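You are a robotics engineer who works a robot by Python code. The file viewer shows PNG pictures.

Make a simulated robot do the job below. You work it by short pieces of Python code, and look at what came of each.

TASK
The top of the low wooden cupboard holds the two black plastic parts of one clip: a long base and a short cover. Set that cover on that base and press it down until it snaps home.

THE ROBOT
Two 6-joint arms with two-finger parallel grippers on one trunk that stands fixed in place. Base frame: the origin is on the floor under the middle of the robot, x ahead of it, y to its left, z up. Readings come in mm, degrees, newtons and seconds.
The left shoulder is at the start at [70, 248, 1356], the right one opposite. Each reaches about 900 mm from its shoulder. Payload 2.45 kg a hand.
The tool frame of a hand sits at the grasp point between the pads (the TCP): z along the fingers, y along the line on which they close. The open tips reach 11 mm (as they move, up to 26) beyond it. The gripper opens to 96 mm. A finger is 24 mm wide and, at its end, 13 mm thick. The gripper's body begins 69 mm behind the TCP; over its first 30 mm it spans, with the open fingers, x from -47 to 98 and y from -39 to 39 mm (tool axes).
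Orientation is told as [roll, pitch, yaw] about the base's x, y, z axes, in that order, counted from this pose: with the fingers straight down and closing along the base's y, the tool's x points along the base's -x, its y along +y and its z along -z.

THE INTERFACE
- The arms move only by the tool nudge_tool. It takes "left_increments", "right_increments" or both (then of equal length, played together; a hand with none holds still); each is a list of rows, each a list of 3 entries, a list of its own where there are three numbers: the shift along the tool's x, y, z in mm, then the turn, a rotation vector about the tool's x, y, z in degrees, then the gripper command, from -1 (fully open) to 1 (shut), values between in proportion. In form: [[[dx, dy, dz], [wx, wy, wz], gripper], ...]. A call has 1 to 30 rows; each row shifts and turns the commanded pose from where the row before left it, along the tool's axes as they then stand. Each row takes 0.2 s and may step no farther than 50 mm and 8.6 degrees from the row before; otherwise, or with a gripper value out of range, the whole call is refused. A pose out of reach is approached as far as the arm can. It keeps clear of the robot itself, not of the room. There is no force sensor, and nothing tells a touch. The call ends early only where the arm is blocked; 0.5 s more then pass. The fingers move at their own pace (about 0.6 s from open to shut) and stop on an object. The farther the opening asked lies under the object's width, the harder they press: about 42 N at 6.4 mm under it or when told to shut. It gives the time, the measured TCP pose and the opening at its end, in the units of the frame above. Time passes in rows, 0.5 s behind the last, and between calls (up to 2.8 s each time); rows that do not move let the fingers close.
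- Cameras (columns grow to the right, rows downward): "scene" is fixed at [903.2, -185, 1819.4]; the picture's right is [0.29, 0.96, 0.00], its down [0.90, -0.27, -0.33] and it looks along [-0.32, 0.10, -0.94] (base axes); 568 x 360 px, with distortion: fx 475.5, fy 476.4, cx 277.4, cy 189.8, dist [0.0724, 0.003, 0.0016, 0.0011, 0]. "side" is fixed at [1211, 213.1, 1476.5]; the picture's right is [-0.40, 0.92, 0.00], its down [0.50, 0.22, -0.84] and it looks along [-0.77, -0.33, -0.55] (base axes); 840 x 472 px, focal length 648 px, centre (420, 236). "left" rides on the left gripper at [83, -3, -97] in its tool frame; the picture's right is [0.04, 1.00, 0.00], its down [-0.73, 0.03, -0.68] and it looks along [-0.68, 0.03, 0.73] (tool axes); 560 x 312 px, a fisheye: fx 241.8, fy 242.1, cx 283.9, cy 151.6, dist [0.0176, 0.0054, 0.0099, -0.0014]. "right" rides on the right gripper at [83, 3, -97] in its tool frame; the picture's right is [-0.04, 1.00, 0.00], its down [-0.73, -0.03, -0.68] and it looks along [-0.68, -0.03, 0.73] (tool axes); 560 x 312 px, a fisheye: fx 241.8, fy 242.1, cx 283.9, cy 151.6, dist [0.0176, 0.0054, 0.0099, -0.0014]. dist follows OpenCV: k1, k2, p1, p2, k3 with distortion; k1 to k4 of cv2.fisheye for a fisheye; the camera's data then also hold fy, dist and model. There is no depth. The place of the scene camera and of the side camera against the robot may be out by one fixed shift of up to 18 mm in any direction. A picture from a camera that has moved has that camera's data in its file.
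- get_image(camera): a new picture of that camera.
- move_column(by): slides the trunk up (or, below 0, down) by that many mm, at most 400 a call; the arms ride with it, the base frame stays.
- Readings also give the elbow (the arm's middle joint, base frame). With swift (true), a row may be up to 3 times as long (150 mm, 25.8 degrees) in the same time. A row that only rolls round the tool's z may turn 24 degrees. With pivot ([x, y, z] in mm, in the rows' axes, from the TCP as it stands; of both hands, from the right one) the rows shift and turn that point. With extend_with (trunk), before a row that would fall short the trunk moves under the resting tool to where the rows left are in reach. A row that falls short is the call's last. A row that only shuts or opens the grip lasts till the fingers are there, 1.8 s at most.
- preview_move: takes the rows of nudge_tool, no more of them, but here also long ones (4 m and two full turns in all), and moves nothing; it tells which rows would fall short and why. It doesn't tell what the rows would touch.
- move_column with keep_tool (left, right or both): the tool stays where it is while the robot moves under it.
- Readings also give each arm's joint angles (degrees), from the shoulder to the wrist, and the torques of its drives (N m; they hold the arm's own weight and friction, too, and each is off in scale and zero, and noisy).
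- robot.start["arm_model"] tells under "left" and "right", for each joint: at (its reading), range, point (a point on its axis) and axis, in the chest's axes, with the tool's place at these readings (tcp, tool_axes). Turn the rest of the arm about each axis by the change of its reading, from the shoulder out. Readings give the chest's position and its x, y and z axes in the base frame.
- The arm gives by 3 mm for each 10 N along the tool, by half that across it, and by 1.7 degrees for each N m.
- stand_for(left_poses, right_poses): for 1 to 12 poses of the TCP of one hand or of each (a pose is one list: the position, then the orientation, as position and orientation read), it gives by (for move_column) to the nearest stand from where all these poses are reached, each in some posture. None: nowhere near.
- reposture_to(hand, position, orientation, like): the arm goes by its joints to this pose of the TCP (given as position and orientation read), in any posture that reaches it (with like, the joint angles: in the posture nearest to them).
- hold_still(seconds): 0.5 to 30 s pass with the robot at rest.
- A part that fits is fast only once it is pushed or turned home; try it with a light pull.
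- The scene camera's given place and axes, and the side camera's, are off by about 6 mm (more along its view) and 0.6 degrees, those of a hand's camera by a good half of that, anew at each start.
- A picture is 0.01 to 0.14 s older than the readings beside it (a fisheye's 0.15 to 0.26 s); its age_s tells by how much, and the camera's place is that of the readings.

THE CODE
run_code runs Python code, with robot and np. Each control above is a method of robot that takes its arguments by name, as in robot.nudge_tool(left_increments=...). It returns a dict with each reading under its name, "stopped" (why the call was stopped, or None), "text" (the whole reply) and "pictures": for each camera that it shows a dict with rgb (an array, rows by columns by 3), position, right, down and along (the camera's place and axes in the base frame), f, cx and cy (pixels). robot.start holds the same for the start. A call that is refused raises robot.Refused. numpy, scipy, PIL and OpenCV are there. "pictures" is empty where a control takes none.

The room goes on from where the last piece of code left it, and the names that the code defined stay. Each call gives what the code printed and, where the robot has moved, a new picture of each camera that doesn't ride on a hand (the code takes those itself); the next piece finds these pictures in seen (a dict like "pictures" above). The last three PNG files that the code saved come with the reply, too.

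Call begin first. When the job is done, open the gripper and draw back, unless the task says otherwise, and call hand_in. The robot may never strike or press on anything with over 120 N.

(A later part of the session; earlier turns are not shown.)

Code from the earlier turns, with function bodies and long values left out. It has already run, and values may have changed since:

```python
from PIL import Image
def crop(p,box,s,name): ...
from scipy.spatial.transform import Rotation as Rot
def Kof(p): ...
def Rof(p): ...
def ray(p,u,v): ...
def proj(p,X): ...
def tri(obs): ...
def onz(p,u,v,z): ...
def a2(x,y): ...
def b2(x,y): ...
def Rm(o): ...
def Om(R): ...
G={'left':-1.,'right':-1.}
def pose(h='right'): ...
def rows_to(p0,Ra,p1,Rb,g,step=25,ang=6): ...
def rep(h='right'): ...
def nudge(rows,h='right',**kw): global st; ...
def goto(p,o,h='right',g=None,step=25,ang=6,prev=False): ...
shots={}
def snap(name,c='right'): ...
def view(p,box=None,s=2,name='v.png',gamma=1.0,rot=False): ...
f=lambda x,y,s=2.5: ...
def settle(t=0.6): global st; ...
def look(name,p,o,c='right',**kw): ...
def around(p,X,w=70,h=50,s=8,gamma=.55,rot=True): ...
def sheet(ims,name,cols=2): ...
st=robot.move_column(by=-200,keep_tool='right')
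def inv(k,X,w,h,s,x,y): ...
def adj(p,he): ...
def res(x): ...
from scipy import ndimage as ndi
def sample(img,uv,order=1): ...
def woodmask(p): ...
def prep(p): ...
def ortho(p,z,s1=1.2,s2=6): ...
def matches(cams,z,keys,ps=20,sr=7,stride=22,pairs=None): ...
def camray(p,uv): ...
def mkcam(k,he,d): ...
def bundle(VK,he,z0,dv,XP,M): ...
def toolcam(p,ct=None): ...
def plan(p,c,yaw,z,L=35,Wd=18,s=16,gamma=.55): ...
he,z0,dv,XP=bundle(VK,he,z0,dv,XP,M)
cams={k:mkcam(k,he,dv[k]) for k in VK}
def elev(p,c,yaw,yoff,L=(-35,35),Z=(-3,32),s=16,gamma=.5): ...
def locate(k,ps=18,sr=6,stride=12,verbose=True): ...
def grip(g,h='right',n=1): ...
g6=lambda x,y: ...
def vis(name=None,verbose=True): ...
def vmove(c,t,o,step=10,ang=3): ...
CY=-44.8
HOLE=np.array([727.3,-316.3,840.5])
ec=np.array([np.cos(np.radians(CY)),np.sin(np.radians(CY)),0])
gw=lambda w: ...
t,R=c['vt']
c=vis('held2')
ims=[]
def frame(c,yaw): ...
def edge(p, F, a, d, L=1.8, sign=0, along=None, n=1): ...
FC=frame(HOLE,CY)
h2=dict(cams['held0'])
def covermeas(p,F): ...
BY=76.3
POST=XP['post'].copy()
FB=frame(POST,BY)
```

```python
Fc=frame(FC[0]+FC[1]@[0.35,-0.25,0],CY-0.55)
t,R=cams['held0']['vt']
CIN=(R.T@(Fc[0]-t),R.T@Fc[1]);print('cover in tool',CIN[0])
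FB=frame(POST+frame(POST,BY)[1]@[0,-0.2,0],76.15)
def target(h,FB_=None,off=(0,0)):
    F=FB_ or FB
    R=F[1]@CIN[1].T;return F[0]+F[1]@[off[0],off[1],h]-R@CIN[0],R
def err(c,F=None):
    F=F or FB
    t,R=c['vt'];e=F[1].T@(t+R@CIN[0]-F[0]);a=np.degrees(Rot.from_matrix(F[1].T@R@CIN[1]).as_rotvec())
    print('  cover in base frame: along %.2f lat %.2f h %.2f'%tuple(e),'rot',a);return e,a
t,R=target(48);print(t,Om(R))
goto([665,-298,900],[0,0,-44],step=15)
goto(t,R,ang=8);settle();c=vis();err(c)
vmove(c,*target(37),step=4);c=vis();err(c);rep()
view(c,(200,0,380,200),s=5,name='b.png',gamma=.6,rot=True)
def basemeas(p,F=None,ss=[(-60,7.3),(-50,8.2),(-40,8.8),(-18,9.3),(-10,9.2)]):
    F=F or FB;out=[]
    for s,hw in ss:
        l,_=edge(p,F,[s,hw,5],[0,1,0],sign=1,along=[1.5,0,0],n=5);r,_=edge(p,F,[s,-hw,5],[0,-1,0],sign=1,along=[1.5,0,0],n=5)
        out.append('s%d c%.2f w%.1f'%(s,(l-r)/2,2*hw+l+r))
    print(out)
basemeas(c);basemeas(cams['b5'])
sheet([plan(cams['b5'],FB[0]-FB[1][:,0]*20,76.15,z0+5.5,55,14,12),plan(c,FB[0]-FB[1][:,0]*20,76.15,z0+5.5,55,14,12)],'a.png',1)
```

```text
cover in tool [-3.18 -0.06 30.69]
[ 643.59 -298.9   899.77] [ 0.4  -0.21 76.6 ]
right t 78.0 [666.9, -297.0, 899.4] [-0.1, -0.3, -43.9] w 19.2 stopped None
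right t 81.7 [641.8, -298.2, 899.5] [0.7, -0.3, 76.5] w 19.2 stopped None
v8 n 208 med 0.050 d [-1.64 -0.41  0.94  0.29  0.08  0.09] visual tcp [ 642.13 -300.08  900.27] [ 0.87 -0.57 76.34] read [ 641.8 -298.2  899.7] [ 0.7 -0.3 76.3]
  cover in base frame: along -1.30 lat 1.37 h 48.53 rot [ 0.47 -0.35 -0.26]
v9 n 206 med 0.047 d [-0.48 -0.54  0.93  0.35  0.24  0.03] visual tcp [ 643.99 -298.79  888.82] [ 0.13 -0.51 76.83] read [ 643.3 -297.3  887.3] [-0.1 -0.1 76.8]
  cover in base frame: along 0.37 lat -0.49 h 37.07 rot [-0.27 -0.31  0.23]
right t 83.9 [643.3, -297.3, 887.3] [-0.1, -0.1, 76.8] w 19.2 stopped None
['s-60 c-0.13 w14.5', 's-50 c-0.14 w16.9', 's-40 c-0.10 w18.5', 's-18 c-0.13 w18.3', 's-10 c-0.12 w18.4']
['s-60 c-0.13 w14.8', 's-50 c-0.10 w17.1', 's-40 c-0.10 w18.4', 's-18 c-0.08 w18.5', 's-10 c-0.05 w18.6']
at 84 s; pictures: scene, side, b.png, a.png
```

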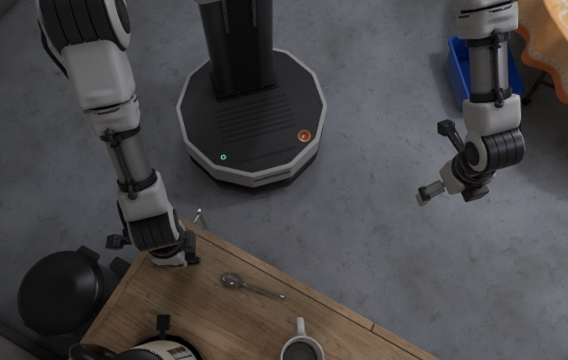

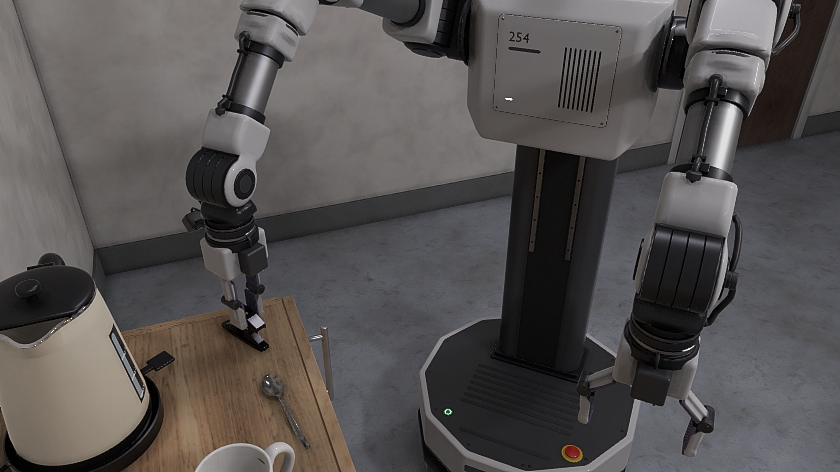

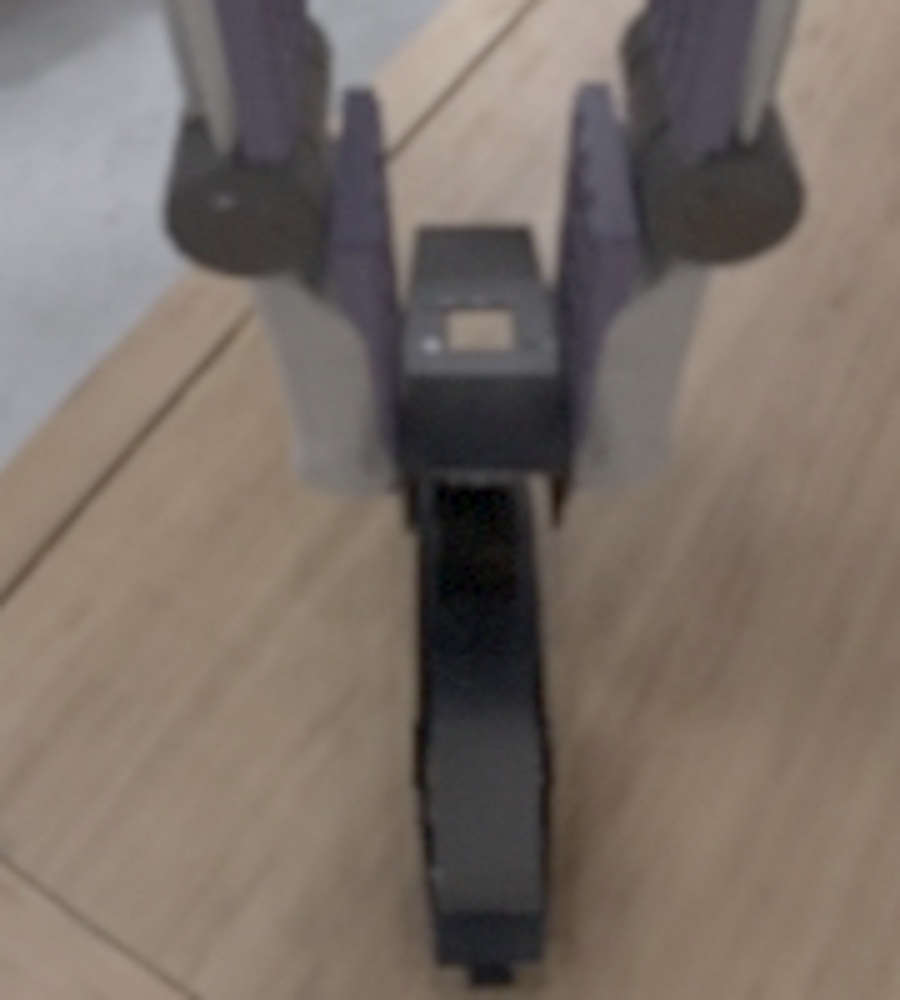

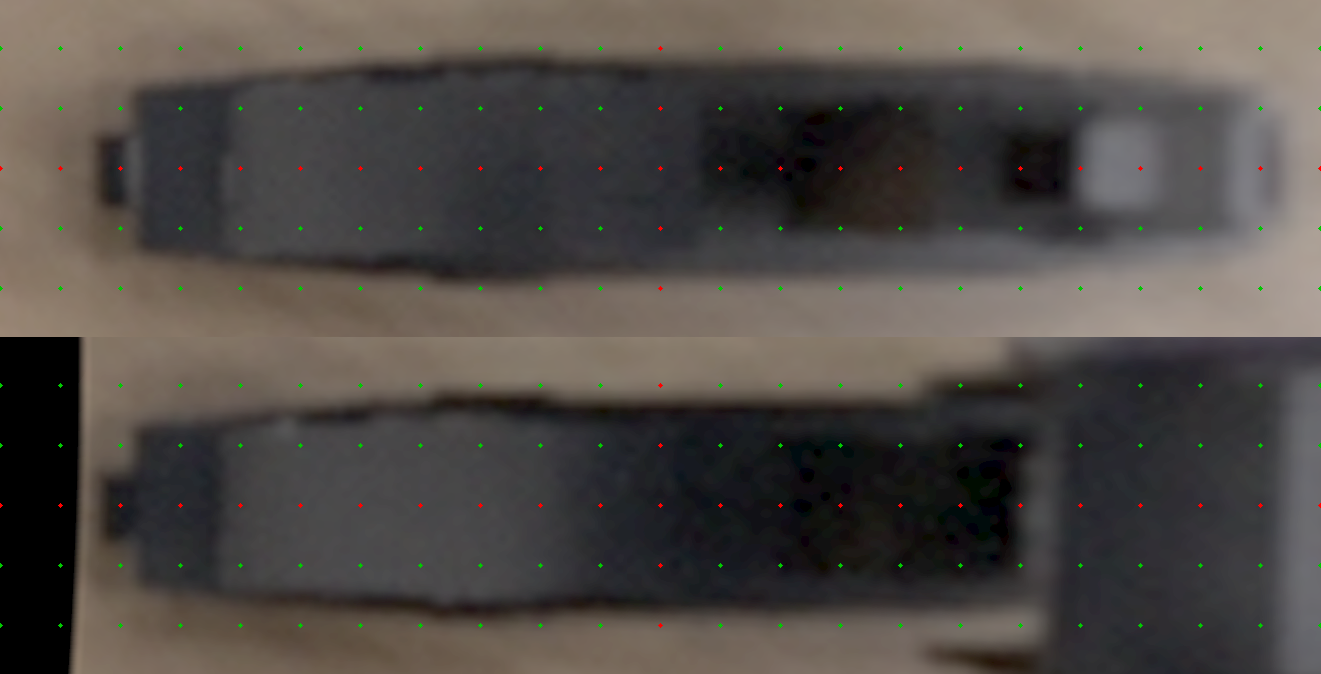

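```python
def endmeas(p,F=None):
    F=F or FB
    return [-63.5-edge(p,F,[-63.5,y,5.5],[-1,0,0],sign=1,along=[0,.8,0],n=5)[0] for y in (-5,5)]
print(endmeas(cams['b5']),endmeas(c))
for h in (31,26,22):
    vmove(c,*target(h),step=1.5);c=vis();e,a=err(c);basemeas(c);print(endmeas(c),st['right_joint torques'])
view(c,(230,20,340,170),s=7,name='b.png',gamma=.5,rot=True)
```

```text
[np.float64(-63.624078169276785), np.float64(-64.14249749797662)] [np.float64(-63.653255666742666), np.float64(-63.9756883442145)]
v10 n 209 med 0.047 d [ 1.22 -0.46 -0.21  0.25  0.26  0.04] visual tcp [ 643.29 -297.62  882.91] [ 0.28  0.08 76.35] read [ 643.3 -296.4  881.9] [ 0.1  0.3 76.3]
  cover in base frame: along 1.03 lat 0.52 h 31.13 rot [-0.12  0.29 -0.25]
['s-60 c-0.21 w14.5', 's-50 c-0.15 w17.0', 's-40 c-0.24 w18.4', 's-18 c-0.08 w18.6', 's-10 c-0.11 w18.5']
[np.float64(-63.72530943414959), np.float64(-63.85795835317889)] [27.86, -0.84, 0.62, -7.07, 0.1, 0.09, 0.16]
v11 n 205 med 0.050 d [ 0.65 -0.58  0.12  0.41  0.11  0.06] visual tcp [ 643.46 -299.9   878.91] [ 0.44 -0.45 76.86] read [ 643.3 -299.6  878.2] [ 0.3 -0.2 76.7]
  cover in base frame: along -0.87 lat -0.07 h 27.17 rot [ 0.04 -0.25  0.26]
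['s-60 c-0.22 w14.6', 's-50 c-0.17 w17.2', 's-40 c-0.02 w18.3', 's-18 c-0.12 w18.5', 's-10 c-0.06 w18.5']
[np.float64(-63.42434712322649), np.float64(-63.927278230430744)] [27.16, -1.15, 0.09, -7.15, 0.08, 0.03, 0.16]
v12 n 206 med 0.051 d [ 0.23 -0.08  0.03  0.45  0.19 -0.01] visual tcp [ 644.61 -299.61  873.62] [ 0.57  0.02 76.37] read [ 644.8 -298.   872.2] [ 0.3  0.3 76.3]
  cover in base frame: along -0.57 lat -1.09 h 21.85 rot [ 0.17  0.23 -0.23]
['s-60 c-0.18 w14.6', 's-50 c-0.16 w17.0', 's-40 c-0.14 w18.4', 's-18 c-0.18 w18.4', 's-10 c-0.10 w18.3']
[np.float64(-64.12286242898905), np.float64(-63.87428218505071)] [27.44, -0.46, 0.57, -7.36, 0.07, 0.03, 0.12]
at 90 s; pictures: scene, side, b.png
```

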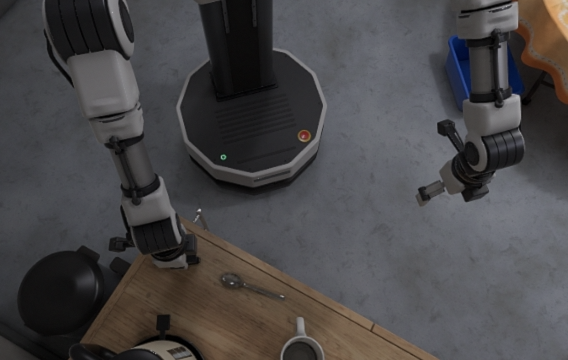

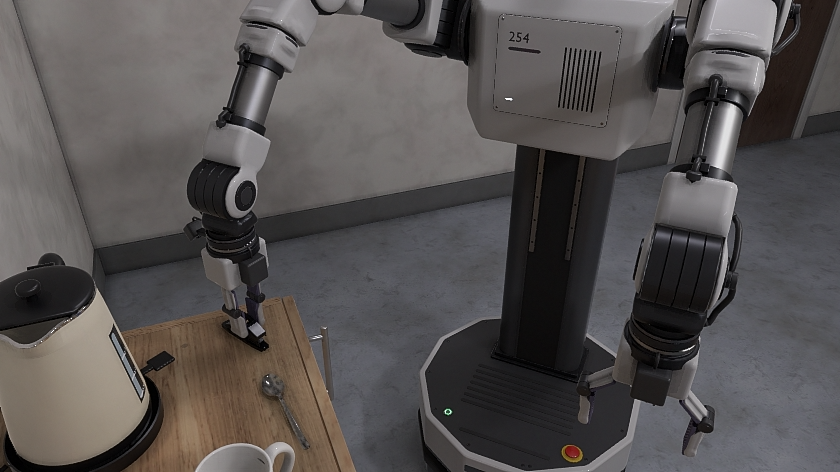

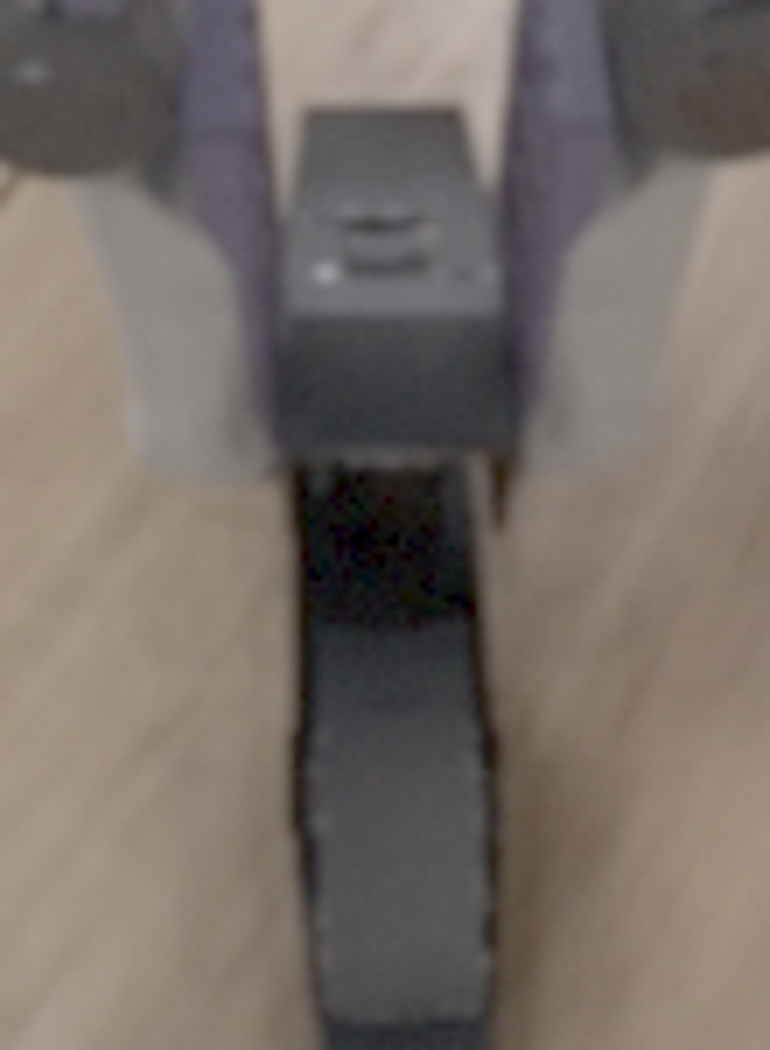

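```python
def shift(c,d,n=None,wait=.6):
    # d in base-part frame
    R=c['vt'][1];v=R.T@(FB[1]@np.array(d,float));n=n or int(max(1,np.ceil(np.linalg.norm(v)/1.0)))
    nudge([[(v/n).tolist(),[0,0,0],G['right']]]*n);settle(wait)
settle(1.5);c=vis(verbose=False);e,a=err(c)
shift(c,[0,0,0]);c=vis(verbose=False);e,a=err(c)
shift(c,[0,0,0]);c=vis(verbose=False);e,a=err(c)
for i in range(4):
    d=[-0.6*e[0],-0.6*e[1],0];print('cmd',np.array(d))
    shift(c,d);c=vis(verbose=False);e,a=err(c)
```

```text
cover in base frame: along -0.60 lat -1.08 h 21.88 rot [ 0.16  0.21 -0.23]
  cover in base frame: along -0.59 lat -1.10 h 21.87 rot [ 0.17  0.23 -0.23]
  cover in base frame: along -0.62 lat -1.09 h 21.87 rot [ 0.18  0.22 -0.23]
cmd [0.37 0.65 0.  ]
  cover in base frame: along -0.33 lat -0.35 h 21.88 rot [ 0.15  0.25 -0.23]
cmd [0.2  0.21 0.  ]
  cover in base frame: along -0.15 lat 0.49 h 20.86 rot [ 0.16  0.26 -0.22]
cmd [ 0.09 -0.3   0.  ]
  cover in base frame: along 1.02 lat 0.21 h 20.85 rot [ 0.17  0.25 -0.22]
cmd [-0.61 -0.13  0.  ]
  cover in base frame: along 0.16 lat -0.01 h 20.90 rot [ 0.17  0.22 -0.22]
at 97 s; pictures: scene, side
```

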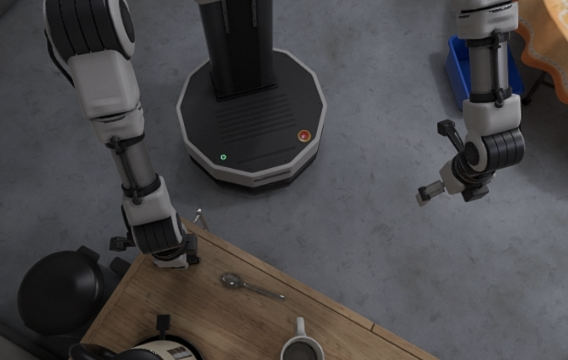

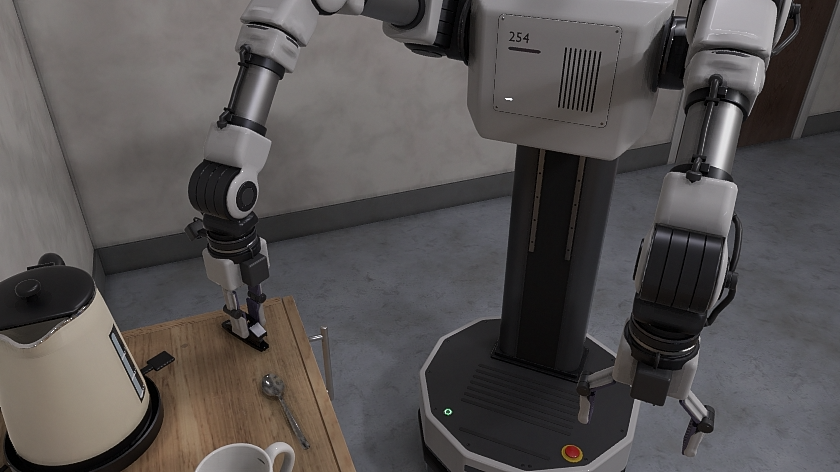

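```python
def status():
    global c,e,a
    c=vis(verbose=False);e,a=err(c);basemeas(c,ss=[(-60,7.3),(-40,8.8),(-28,9.2)]);print('   end',np.array(endmeas(c)),'tq',st['right_joint torques'],'w',st['right_grip_width'])
def centre(tol=0.35,n=4):
    for i in range(n):
        if max(abs(e[0]),abs(e[1]))<tol:break
        shift(c,[-.8*e[0],-.8*e[1],0]);status()
for h in (17.5,14.5):
    shift(c,[-.7*e[0],-.7*e[1],h-e[2]]);status();centre()
view(c,(230,20,340,170),s=7,name='b.png',gamma=.5,rot=True)
```

```text
cover in base frame: along -1.04 lat 0.27 h 18.48 rot [ 0.14  0.24 -0.21]
['s-60 c-0.16 w14.4', 's-40 c-0.12 w18.5', 's-28 c-0.22 w19.0']
   end [-64.17 -63.88] tq [27.22, -0.92, 0.05, -7.34, 0.03, 0.04, 0.17] w 19.2
  cover in base frame: along 0.48 lat -0.21 h 17.54 rot [ 0.15  0.27 -0.22]
['s-60 c-0.18 w14.7', 's-40 c-0.11 w18.5', 's-28 c-0.08 w18.7']
   end [-63.84 -64.02] tq [27.77, -0.88, 0.68, -6.76, 0.09, 0.08, 0.17] w 19.2
  cover in base frame: along 0.75 lat -0.50 h 16.41 rot [ 0.14  0.28 -0.23]
['s-60 c-0.16 w14.7', 's-40 c-0.23 w18.6', 's-28 c-0.17 w19.0']
   end [-63.88 -63.97] tq [27.91, -1.61, -0.41, -6.93, 0.02, 0.03, 0.16] w 19.2
  cover in base frame: along -0.21 lat 0.45 h 17.21 rot [ 0.15  0.24 -0.21]
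['s-60 c-0.05 w14.7', 's-40 c-0.12 w18.3', 's-28 c-0.17 w18.6']
   end [-64.13 -63.98] tq [26.64, -0.83, 0.13, -7.39, 0.1, 0.05, 0.05] w 19.2
  cover in base frame: along -0.18 lat 0.47 h 17.16 rot [ 0.16  0.23 -0.22]
['s-60 c-0.22 w14.8', 's-40 c-0.13 w18.4', 's-28 c-0.22 w18.7']
   end [-64.1  -63.93] tq [27.31, -0.68, 0.2, -7.64, 0.13, 0.04, 0.08] w 19.2
  cover in base frame: along -0.28 lat 0.33 h 14.72 rot [ 0.07  0.29 -0.22]
['s-60 c-0.03 w14.6', 's-40 c-0.01 w18.5', 's-28 c-0.11 w18.9']
   end [-63.99 -63.94] tq [27.35, -1.13, 0.15, -7.32, 0.11, -0.01, 0.16] w 19.2
at 104 s; pictures: scene, side, b.png
```

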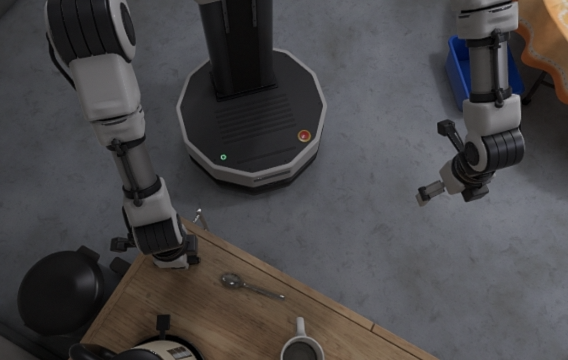

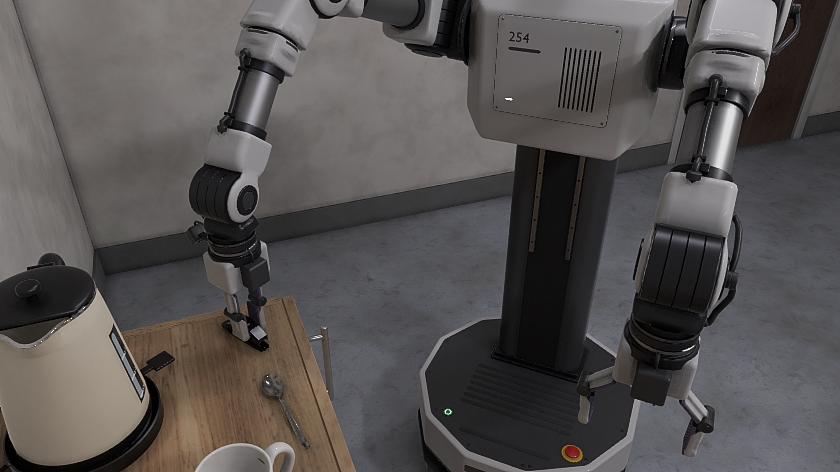

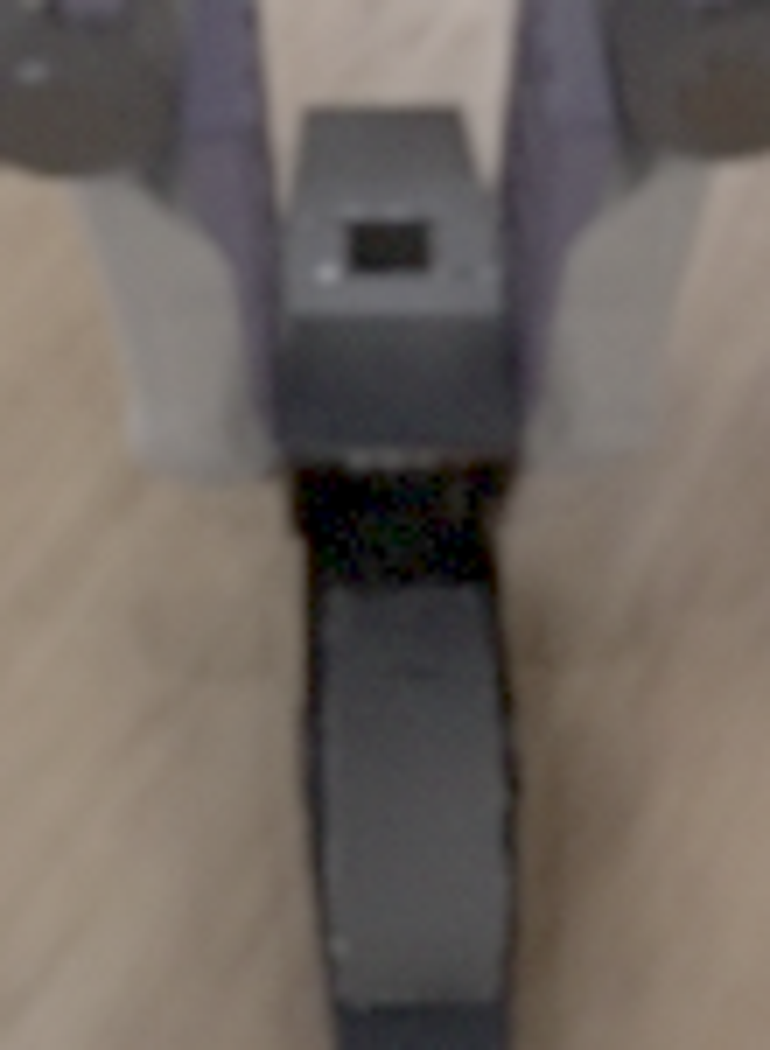

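```python
def inhand(c):
    q=dict(cams['held0']);q['rgb']=c['rgb']
    lo=np.mean([edge(q,FC,[27.2,y,9],[1,0,0],L=2.5,sign=1,along=[0,1.5,0],n=5)[0] for y in (-4,4)])
    cr=np.mean([edge(q,FC,[-7.5,y,19.6],[1,0,0],L=2.5,sign=1,along=[0,1.5,0],n=5)[0] for y in (-4,4)])
    print('   in hand: low end %.2f crease %.2f'%(lo,cr))
inhand(c);ims=[]
def hv(c):
    a=(255*(c['rgb']/255.)**.5).astype(np.uint8)
    return Image.fromarray(a).crop((260,75,310,165)).resize((450,810),Image.BICUBIC).rotate(180)
for h in (12,10):
    shift(c,[-.5*e[0],-.5*e[1],h-e[2]]);status();inhand(c);ims.append(hv(c))
sheet(ims,'b.png',3)
```

```text
in hand: low end 0.07 crease 0.80
  cover in base frame: along 0.08 lat -0.21 h 12.47 rot [ 0.11  0.28 -0.21]
['s-60 c-0.08 w14.5', 's-40 c-0.04 w18.4', 's-28 c-0.04 w18.8']
   end [-64.18 -63.91] tq [27.67, -0.77, 0.41, -7.73, 0.05, 0.04, 0.19] w 19.2
   in hand: low end 0.04 crease 0.80
  cover in base frame: along -0.58 lat -0.51 h 10.27 rot [ 0.09  0.29 -0.23]
['s-60 c-0.09 w14.6', 's-40 c-0.09 w18.5', 's-28 c-0.03 w18.7']
   end [-64.04 -63.85] tq [27.89, -1.19, 0.57, -7.02, 0.07, 0.05, 0.25] w 19.2
   in hand: low end 0.05 crease 0.82
at 107 s; pictures: scene, side, b.png
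```

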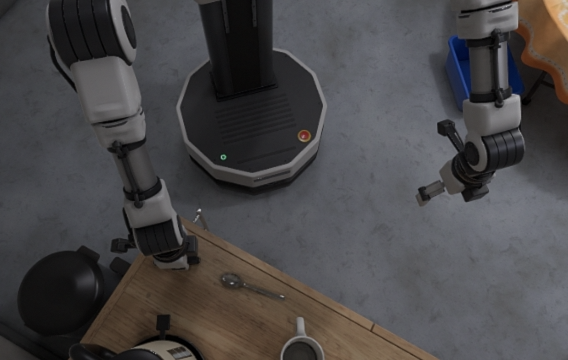

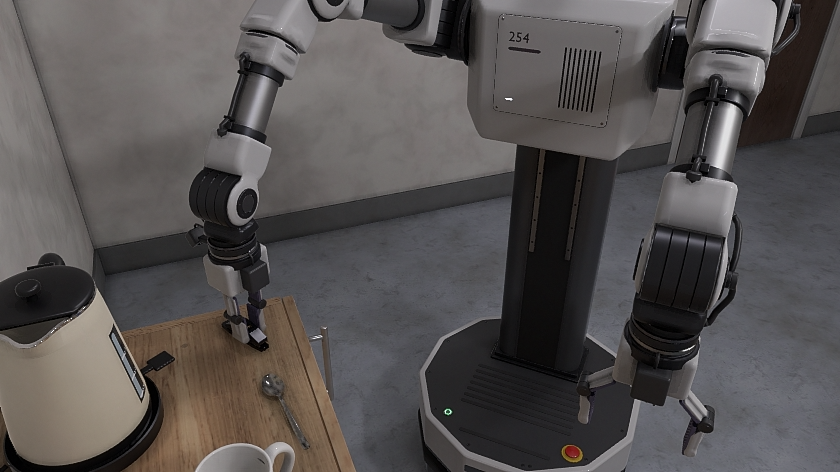

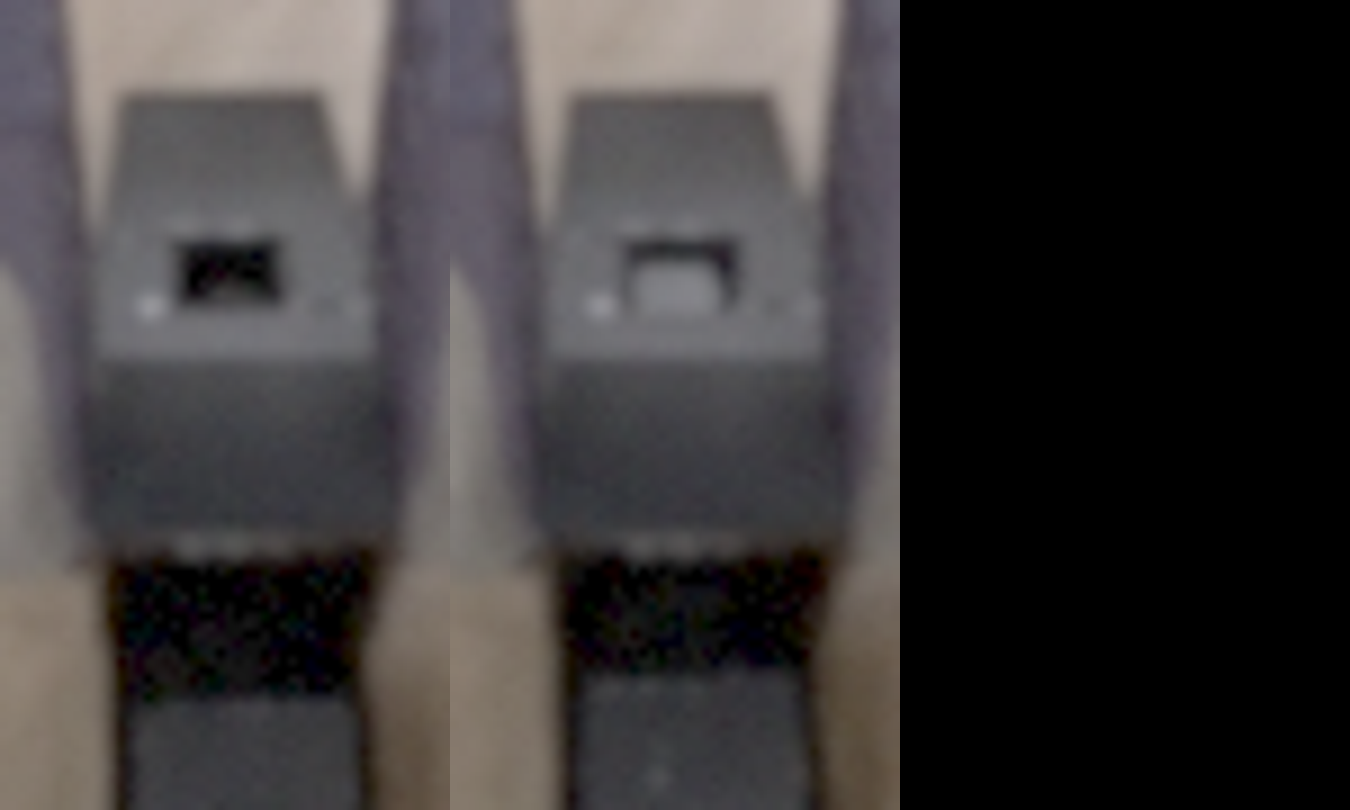

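```python
ims=[]
shift(c,[-.7*e[0],-.7*e[1],-0.7]);status();inhand(c);ims.append(hv(c))
centre(0.4,3)
shift(c,[-.5*e[0],-.5*e[1],7.5-e[2]]);status();inhand(c);ims.append(hv(c))
sheet(ims,'b.png',3)
```

```text
cover in base frame: along -0.38 lat 0.28 h 9.28 rot [ 0.12  0.27 -0.21]
['s-60 c-0.10 w14.7', 's-40 c-0.12 w18.6', 's-28 c-0.06 w18.7']
   end [-64.04 -63.98] tq [27.61, -0.38, -0.23, -6.98, 0.08, -0.03, 0.22] w 19.2
   in hand: low end 0.05 crease 0.75
  cover in base frame: along -0.07 lat -0.05 h 7.30 rot [ 0.07  0.29 -0.23]
['s-60 c-0.09 w14.6', 's-40 c0.05 w18.2', 's-28 c-0.06 w18.9']
   end [-64.11 -63.81] tq [27.53, -1.01, 0.2, -6.94, 0.09, 0.02, 0.13] w 19.2
   in hand: low end 0.04 crease 0.75
at 109 s; pictures: scene, side, b.png
```

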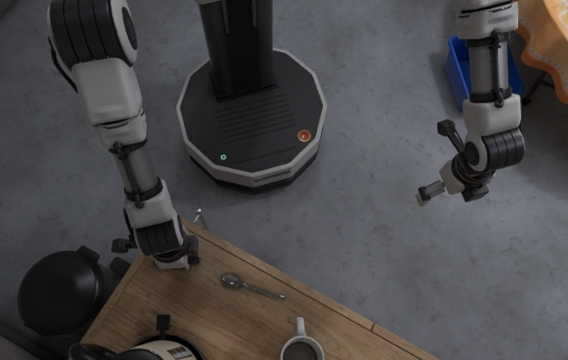

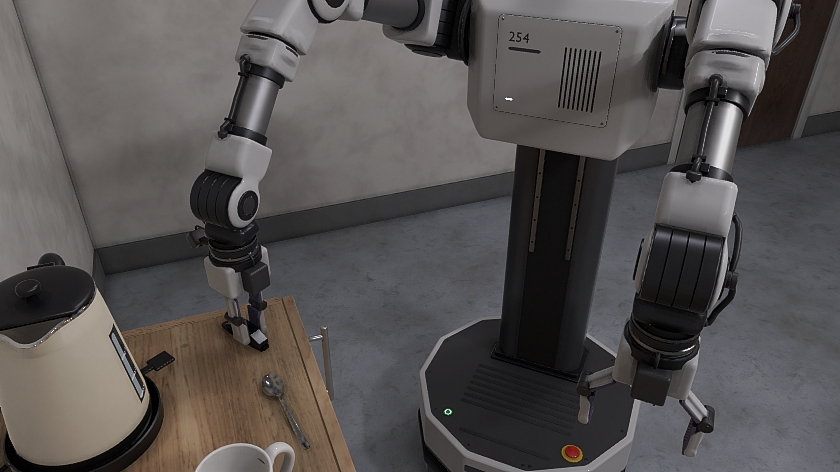

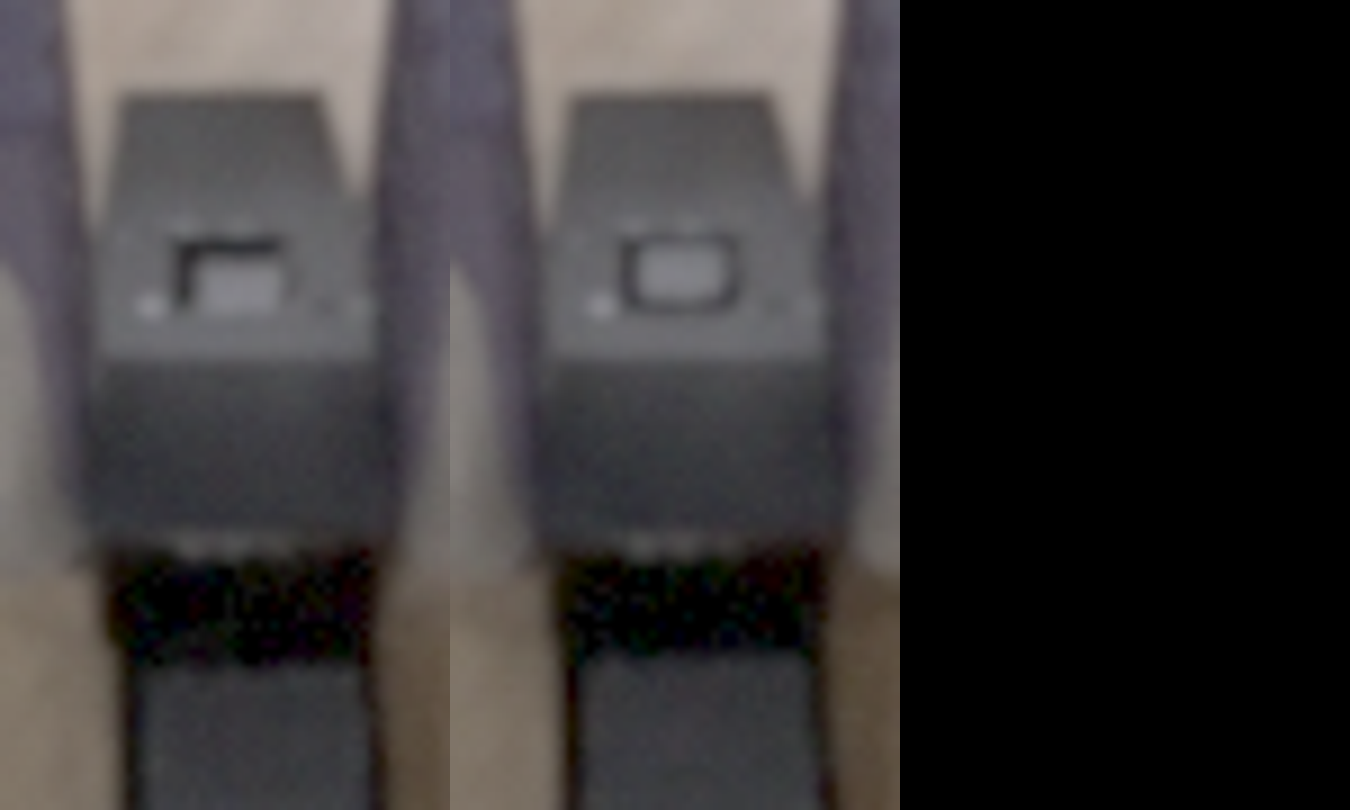

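```python
ims=[];cum=0
for d in (1.5,1.5,2):
    shift(c,[0,0,-d]);cum+=d;print('cum',cum,st['right_position'],st['stopped']);status();inhand(c);ims.append(hv(c))
sheet(ims,'b.png',3)
```

```text
cum 1.5 [643.8, -297.3, 857.8] None
  cover in base frame: along 0.37 lat 0.22 h 7.12 rot [ 0.02  0.23 -0.24]
['s-60 c0.17 w14.6', 's-40 c0.29 w18.2', 's-28 c0.26 w18.9']
   end [-63.09 -63.39] tq [26.32, -0.66, 0.24, -6.74, 0.13, 0.05, 0.09] w 19.2
   in hand: low end 0.05 crease 0.82
cum 3.0 [643.2, -296.0, 858.4] None
  cover in base frame: along 0.75 lat 0.02 h 6.92 rot [ 0.06  0.24 -0.22]
['s-60 c-0.00 w14.5', 's-40 c0.09 w18.1', 's-28 c0.02 w19.1']
   end [-62.77 -63.03] tq [23.4, -1.3, 0.22, -5.35, 0.17, 0.22, 0.15] w 19.2
   in hand: low end 0.04 crease 0.79
cum 5.0 [643.5, -296.2, 858.2] None
  cover in base frame: along 0.68 lat -0.31 h 6.70 rot [-0.02  0.26 -0.25]
['s-60 c-0.27 w14.4', 's-40 c-0.19 w18.1', 's-28 c-0.26 w18.9']
   end [-62.94 -63.1 ] tq [20.72, -0.83, 0.16, -4.74, 0.03, 0.2, 0.12] w 19.2
   in hand: low end 0.07 crease 0.75
at 113 s; pictures: scene, side, b.png
```

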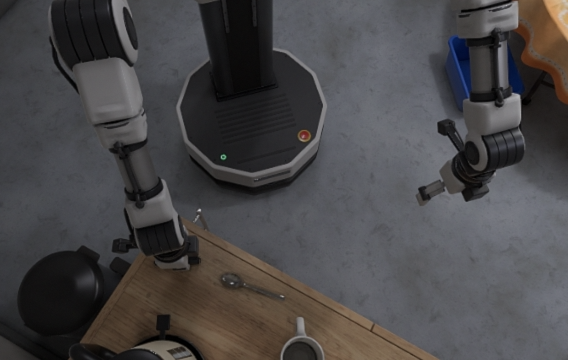

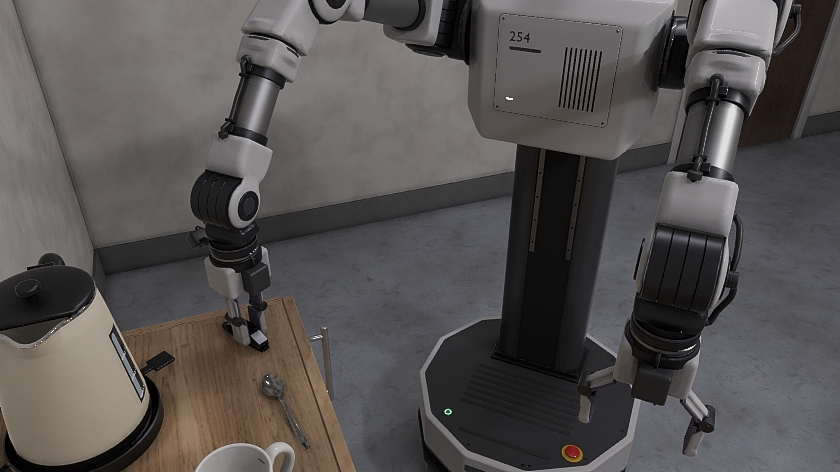

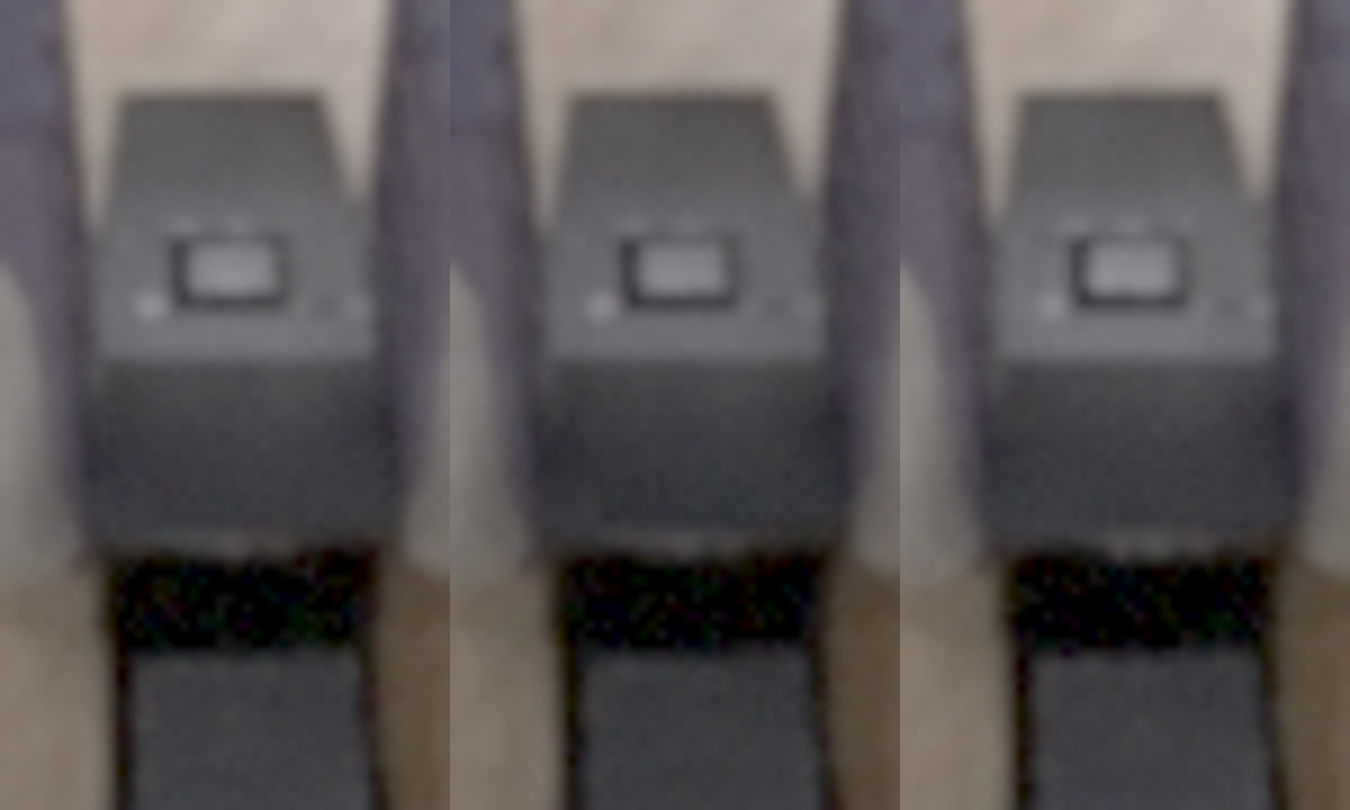

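```python
ims=[]
for d in (2,2,2):
    h0=e[2]
    shift(c,[0,0,-d]);cum+=d;print('cum',cum,st['right_position'],st['stopped'],'F~%.0f'%((27.5-st['right_joint torques'][0])/.575));status();inhand(c);ims.append(hv(c))
    if h0-e[2]>0.8:break
sheet(ims,'b.png',3)
```

```text
cum 7.0 [643.3, -296.6, 858.6] None F~12
  cover in base frame: along 0.52 lat -0.68 h 6.65 rot [-0.02  0.3  -0.26]
['s-60 c-0.68 w14.5', 's-40 c-0.52 w18.1', 's-28 c-0.69 w19.1']
   end [-63.   -63.26] tq [20.68, -0.4, -0.01, -3.8, -0.05, 0.34, 0.21] w 19.2
   in hand: low end 0.14 crease 0.76
cum 9.0 [643.2, -296.6, 858.5] None F~18
  cover in base frame: along 0.50 lat -0.84 h 6.50 rot [-0.18  0.45 -0.24]
['s-60 c-0.91 w14.6', 's-40 c-0.76 w18.2', 's-28 c-0.80 w18.9']
   end [-62.99 -63.22] tq [17.23, -0.65, -0.36, -2.17, 0.16, 0.14, 0.04] w 19.2
   in hand: low end 0.32 crease 0.75
cum 11.0 [643.3, -296.5, 858.4] None F~21
  cover in base frame: along 0.57 lat -0.89 h 6.41 rot [-0.22  0.52 -0.21]
['s-60 c-0.94 w14.5', 's-40 c-0.82 w18.1', 's-28 c-0.96 w19.1']
   end [-63.06 -63.09] tq [15.4, -0.81, 0.4, -2.39, 0.18, 0.2, 0.12] w 19.2
   in hand: low end 0.51 crease 0.76
at 117 s; pictures: scene, side, b.png
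```

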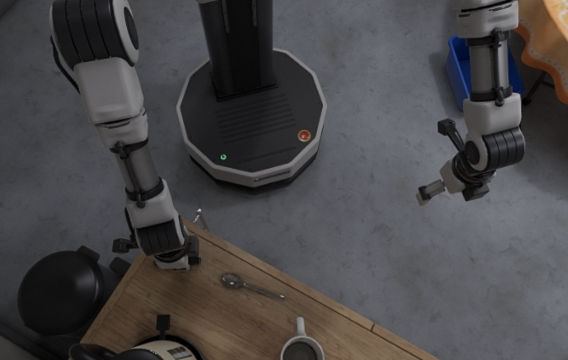

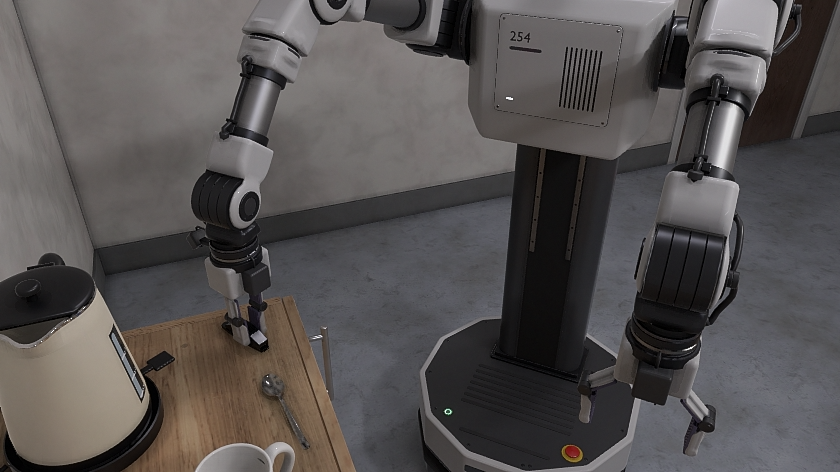

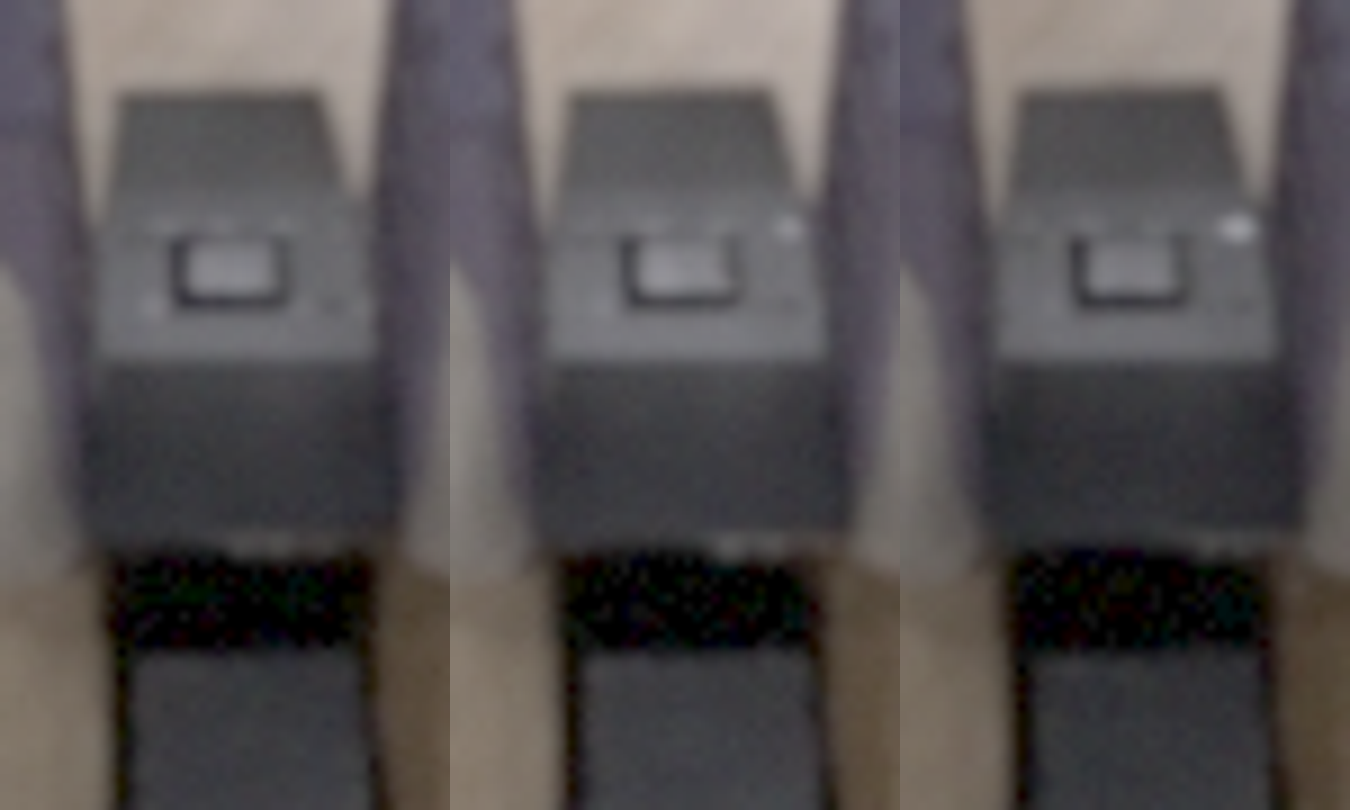

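```python
ims=[]
shift(c,[0,0,7]);print(st['right_position']);status();inhand(c);ims.append(hv(c))
shift(c,[0,0,4]);print(st['right_position']);status();inhand(c);ims.append(hv(c))
shift(c,[0,0,3]);print(st['right_position']);status();inhand(c);ims.append(hv(c))
sheet(ims,'b.png',3)
```

```text
[645.2, -296.9, 857.6]
  cover in base frame: along 0.56 lat -1.08 h 6.60 rot [-0.03  0.52 -0.24]
['s-60 c-1.15 w14.6', 's-40 c-0.94 w18.1', 's-28 c-1.07 w19.1']
   end [-62.82 -63.05] tq [22.53, 0.49, 0.21, -5.04, 0.08, 0.17, 0.15] w 19.2
   in hand: low end 0.60 crease 0.74
[643.4, -295.9, 859.4]
  cover in base frame: along 0.39 lat -0.47 h 7.40 rot [ 0.1   0.29 -0.23]
['s-60 c-0.57 w14.7', 's-40 c-0.36 w18.1', 's-28 c-0.51 w19.2']
   end [-62.92 -63.21] tq [27.41, -0.81, 0.3, -7.23, 0.17, 0.09, 0.15] w 19.2
   in hand: low end 0.61 crease 0.75
[644.2, -298.4, 861.1]
  cover in base frame: along -0.32 lat -0.88 h 10.38 rot [ 0.11  0.27 -0.23]
['s-60 c-1.10 w14.8', 's-40 c-0.88 w18.6', 's-28 c-0.86 w19.5']
   end [-62.81 -63.37] tq [27.08, -1.0, 0.62, -7.29, 0.09, 0.07, 0.13] w 19.2
   in hand: low end 0.51 crease 0.73
at 123 s; pictures: scene, side, b.png
```

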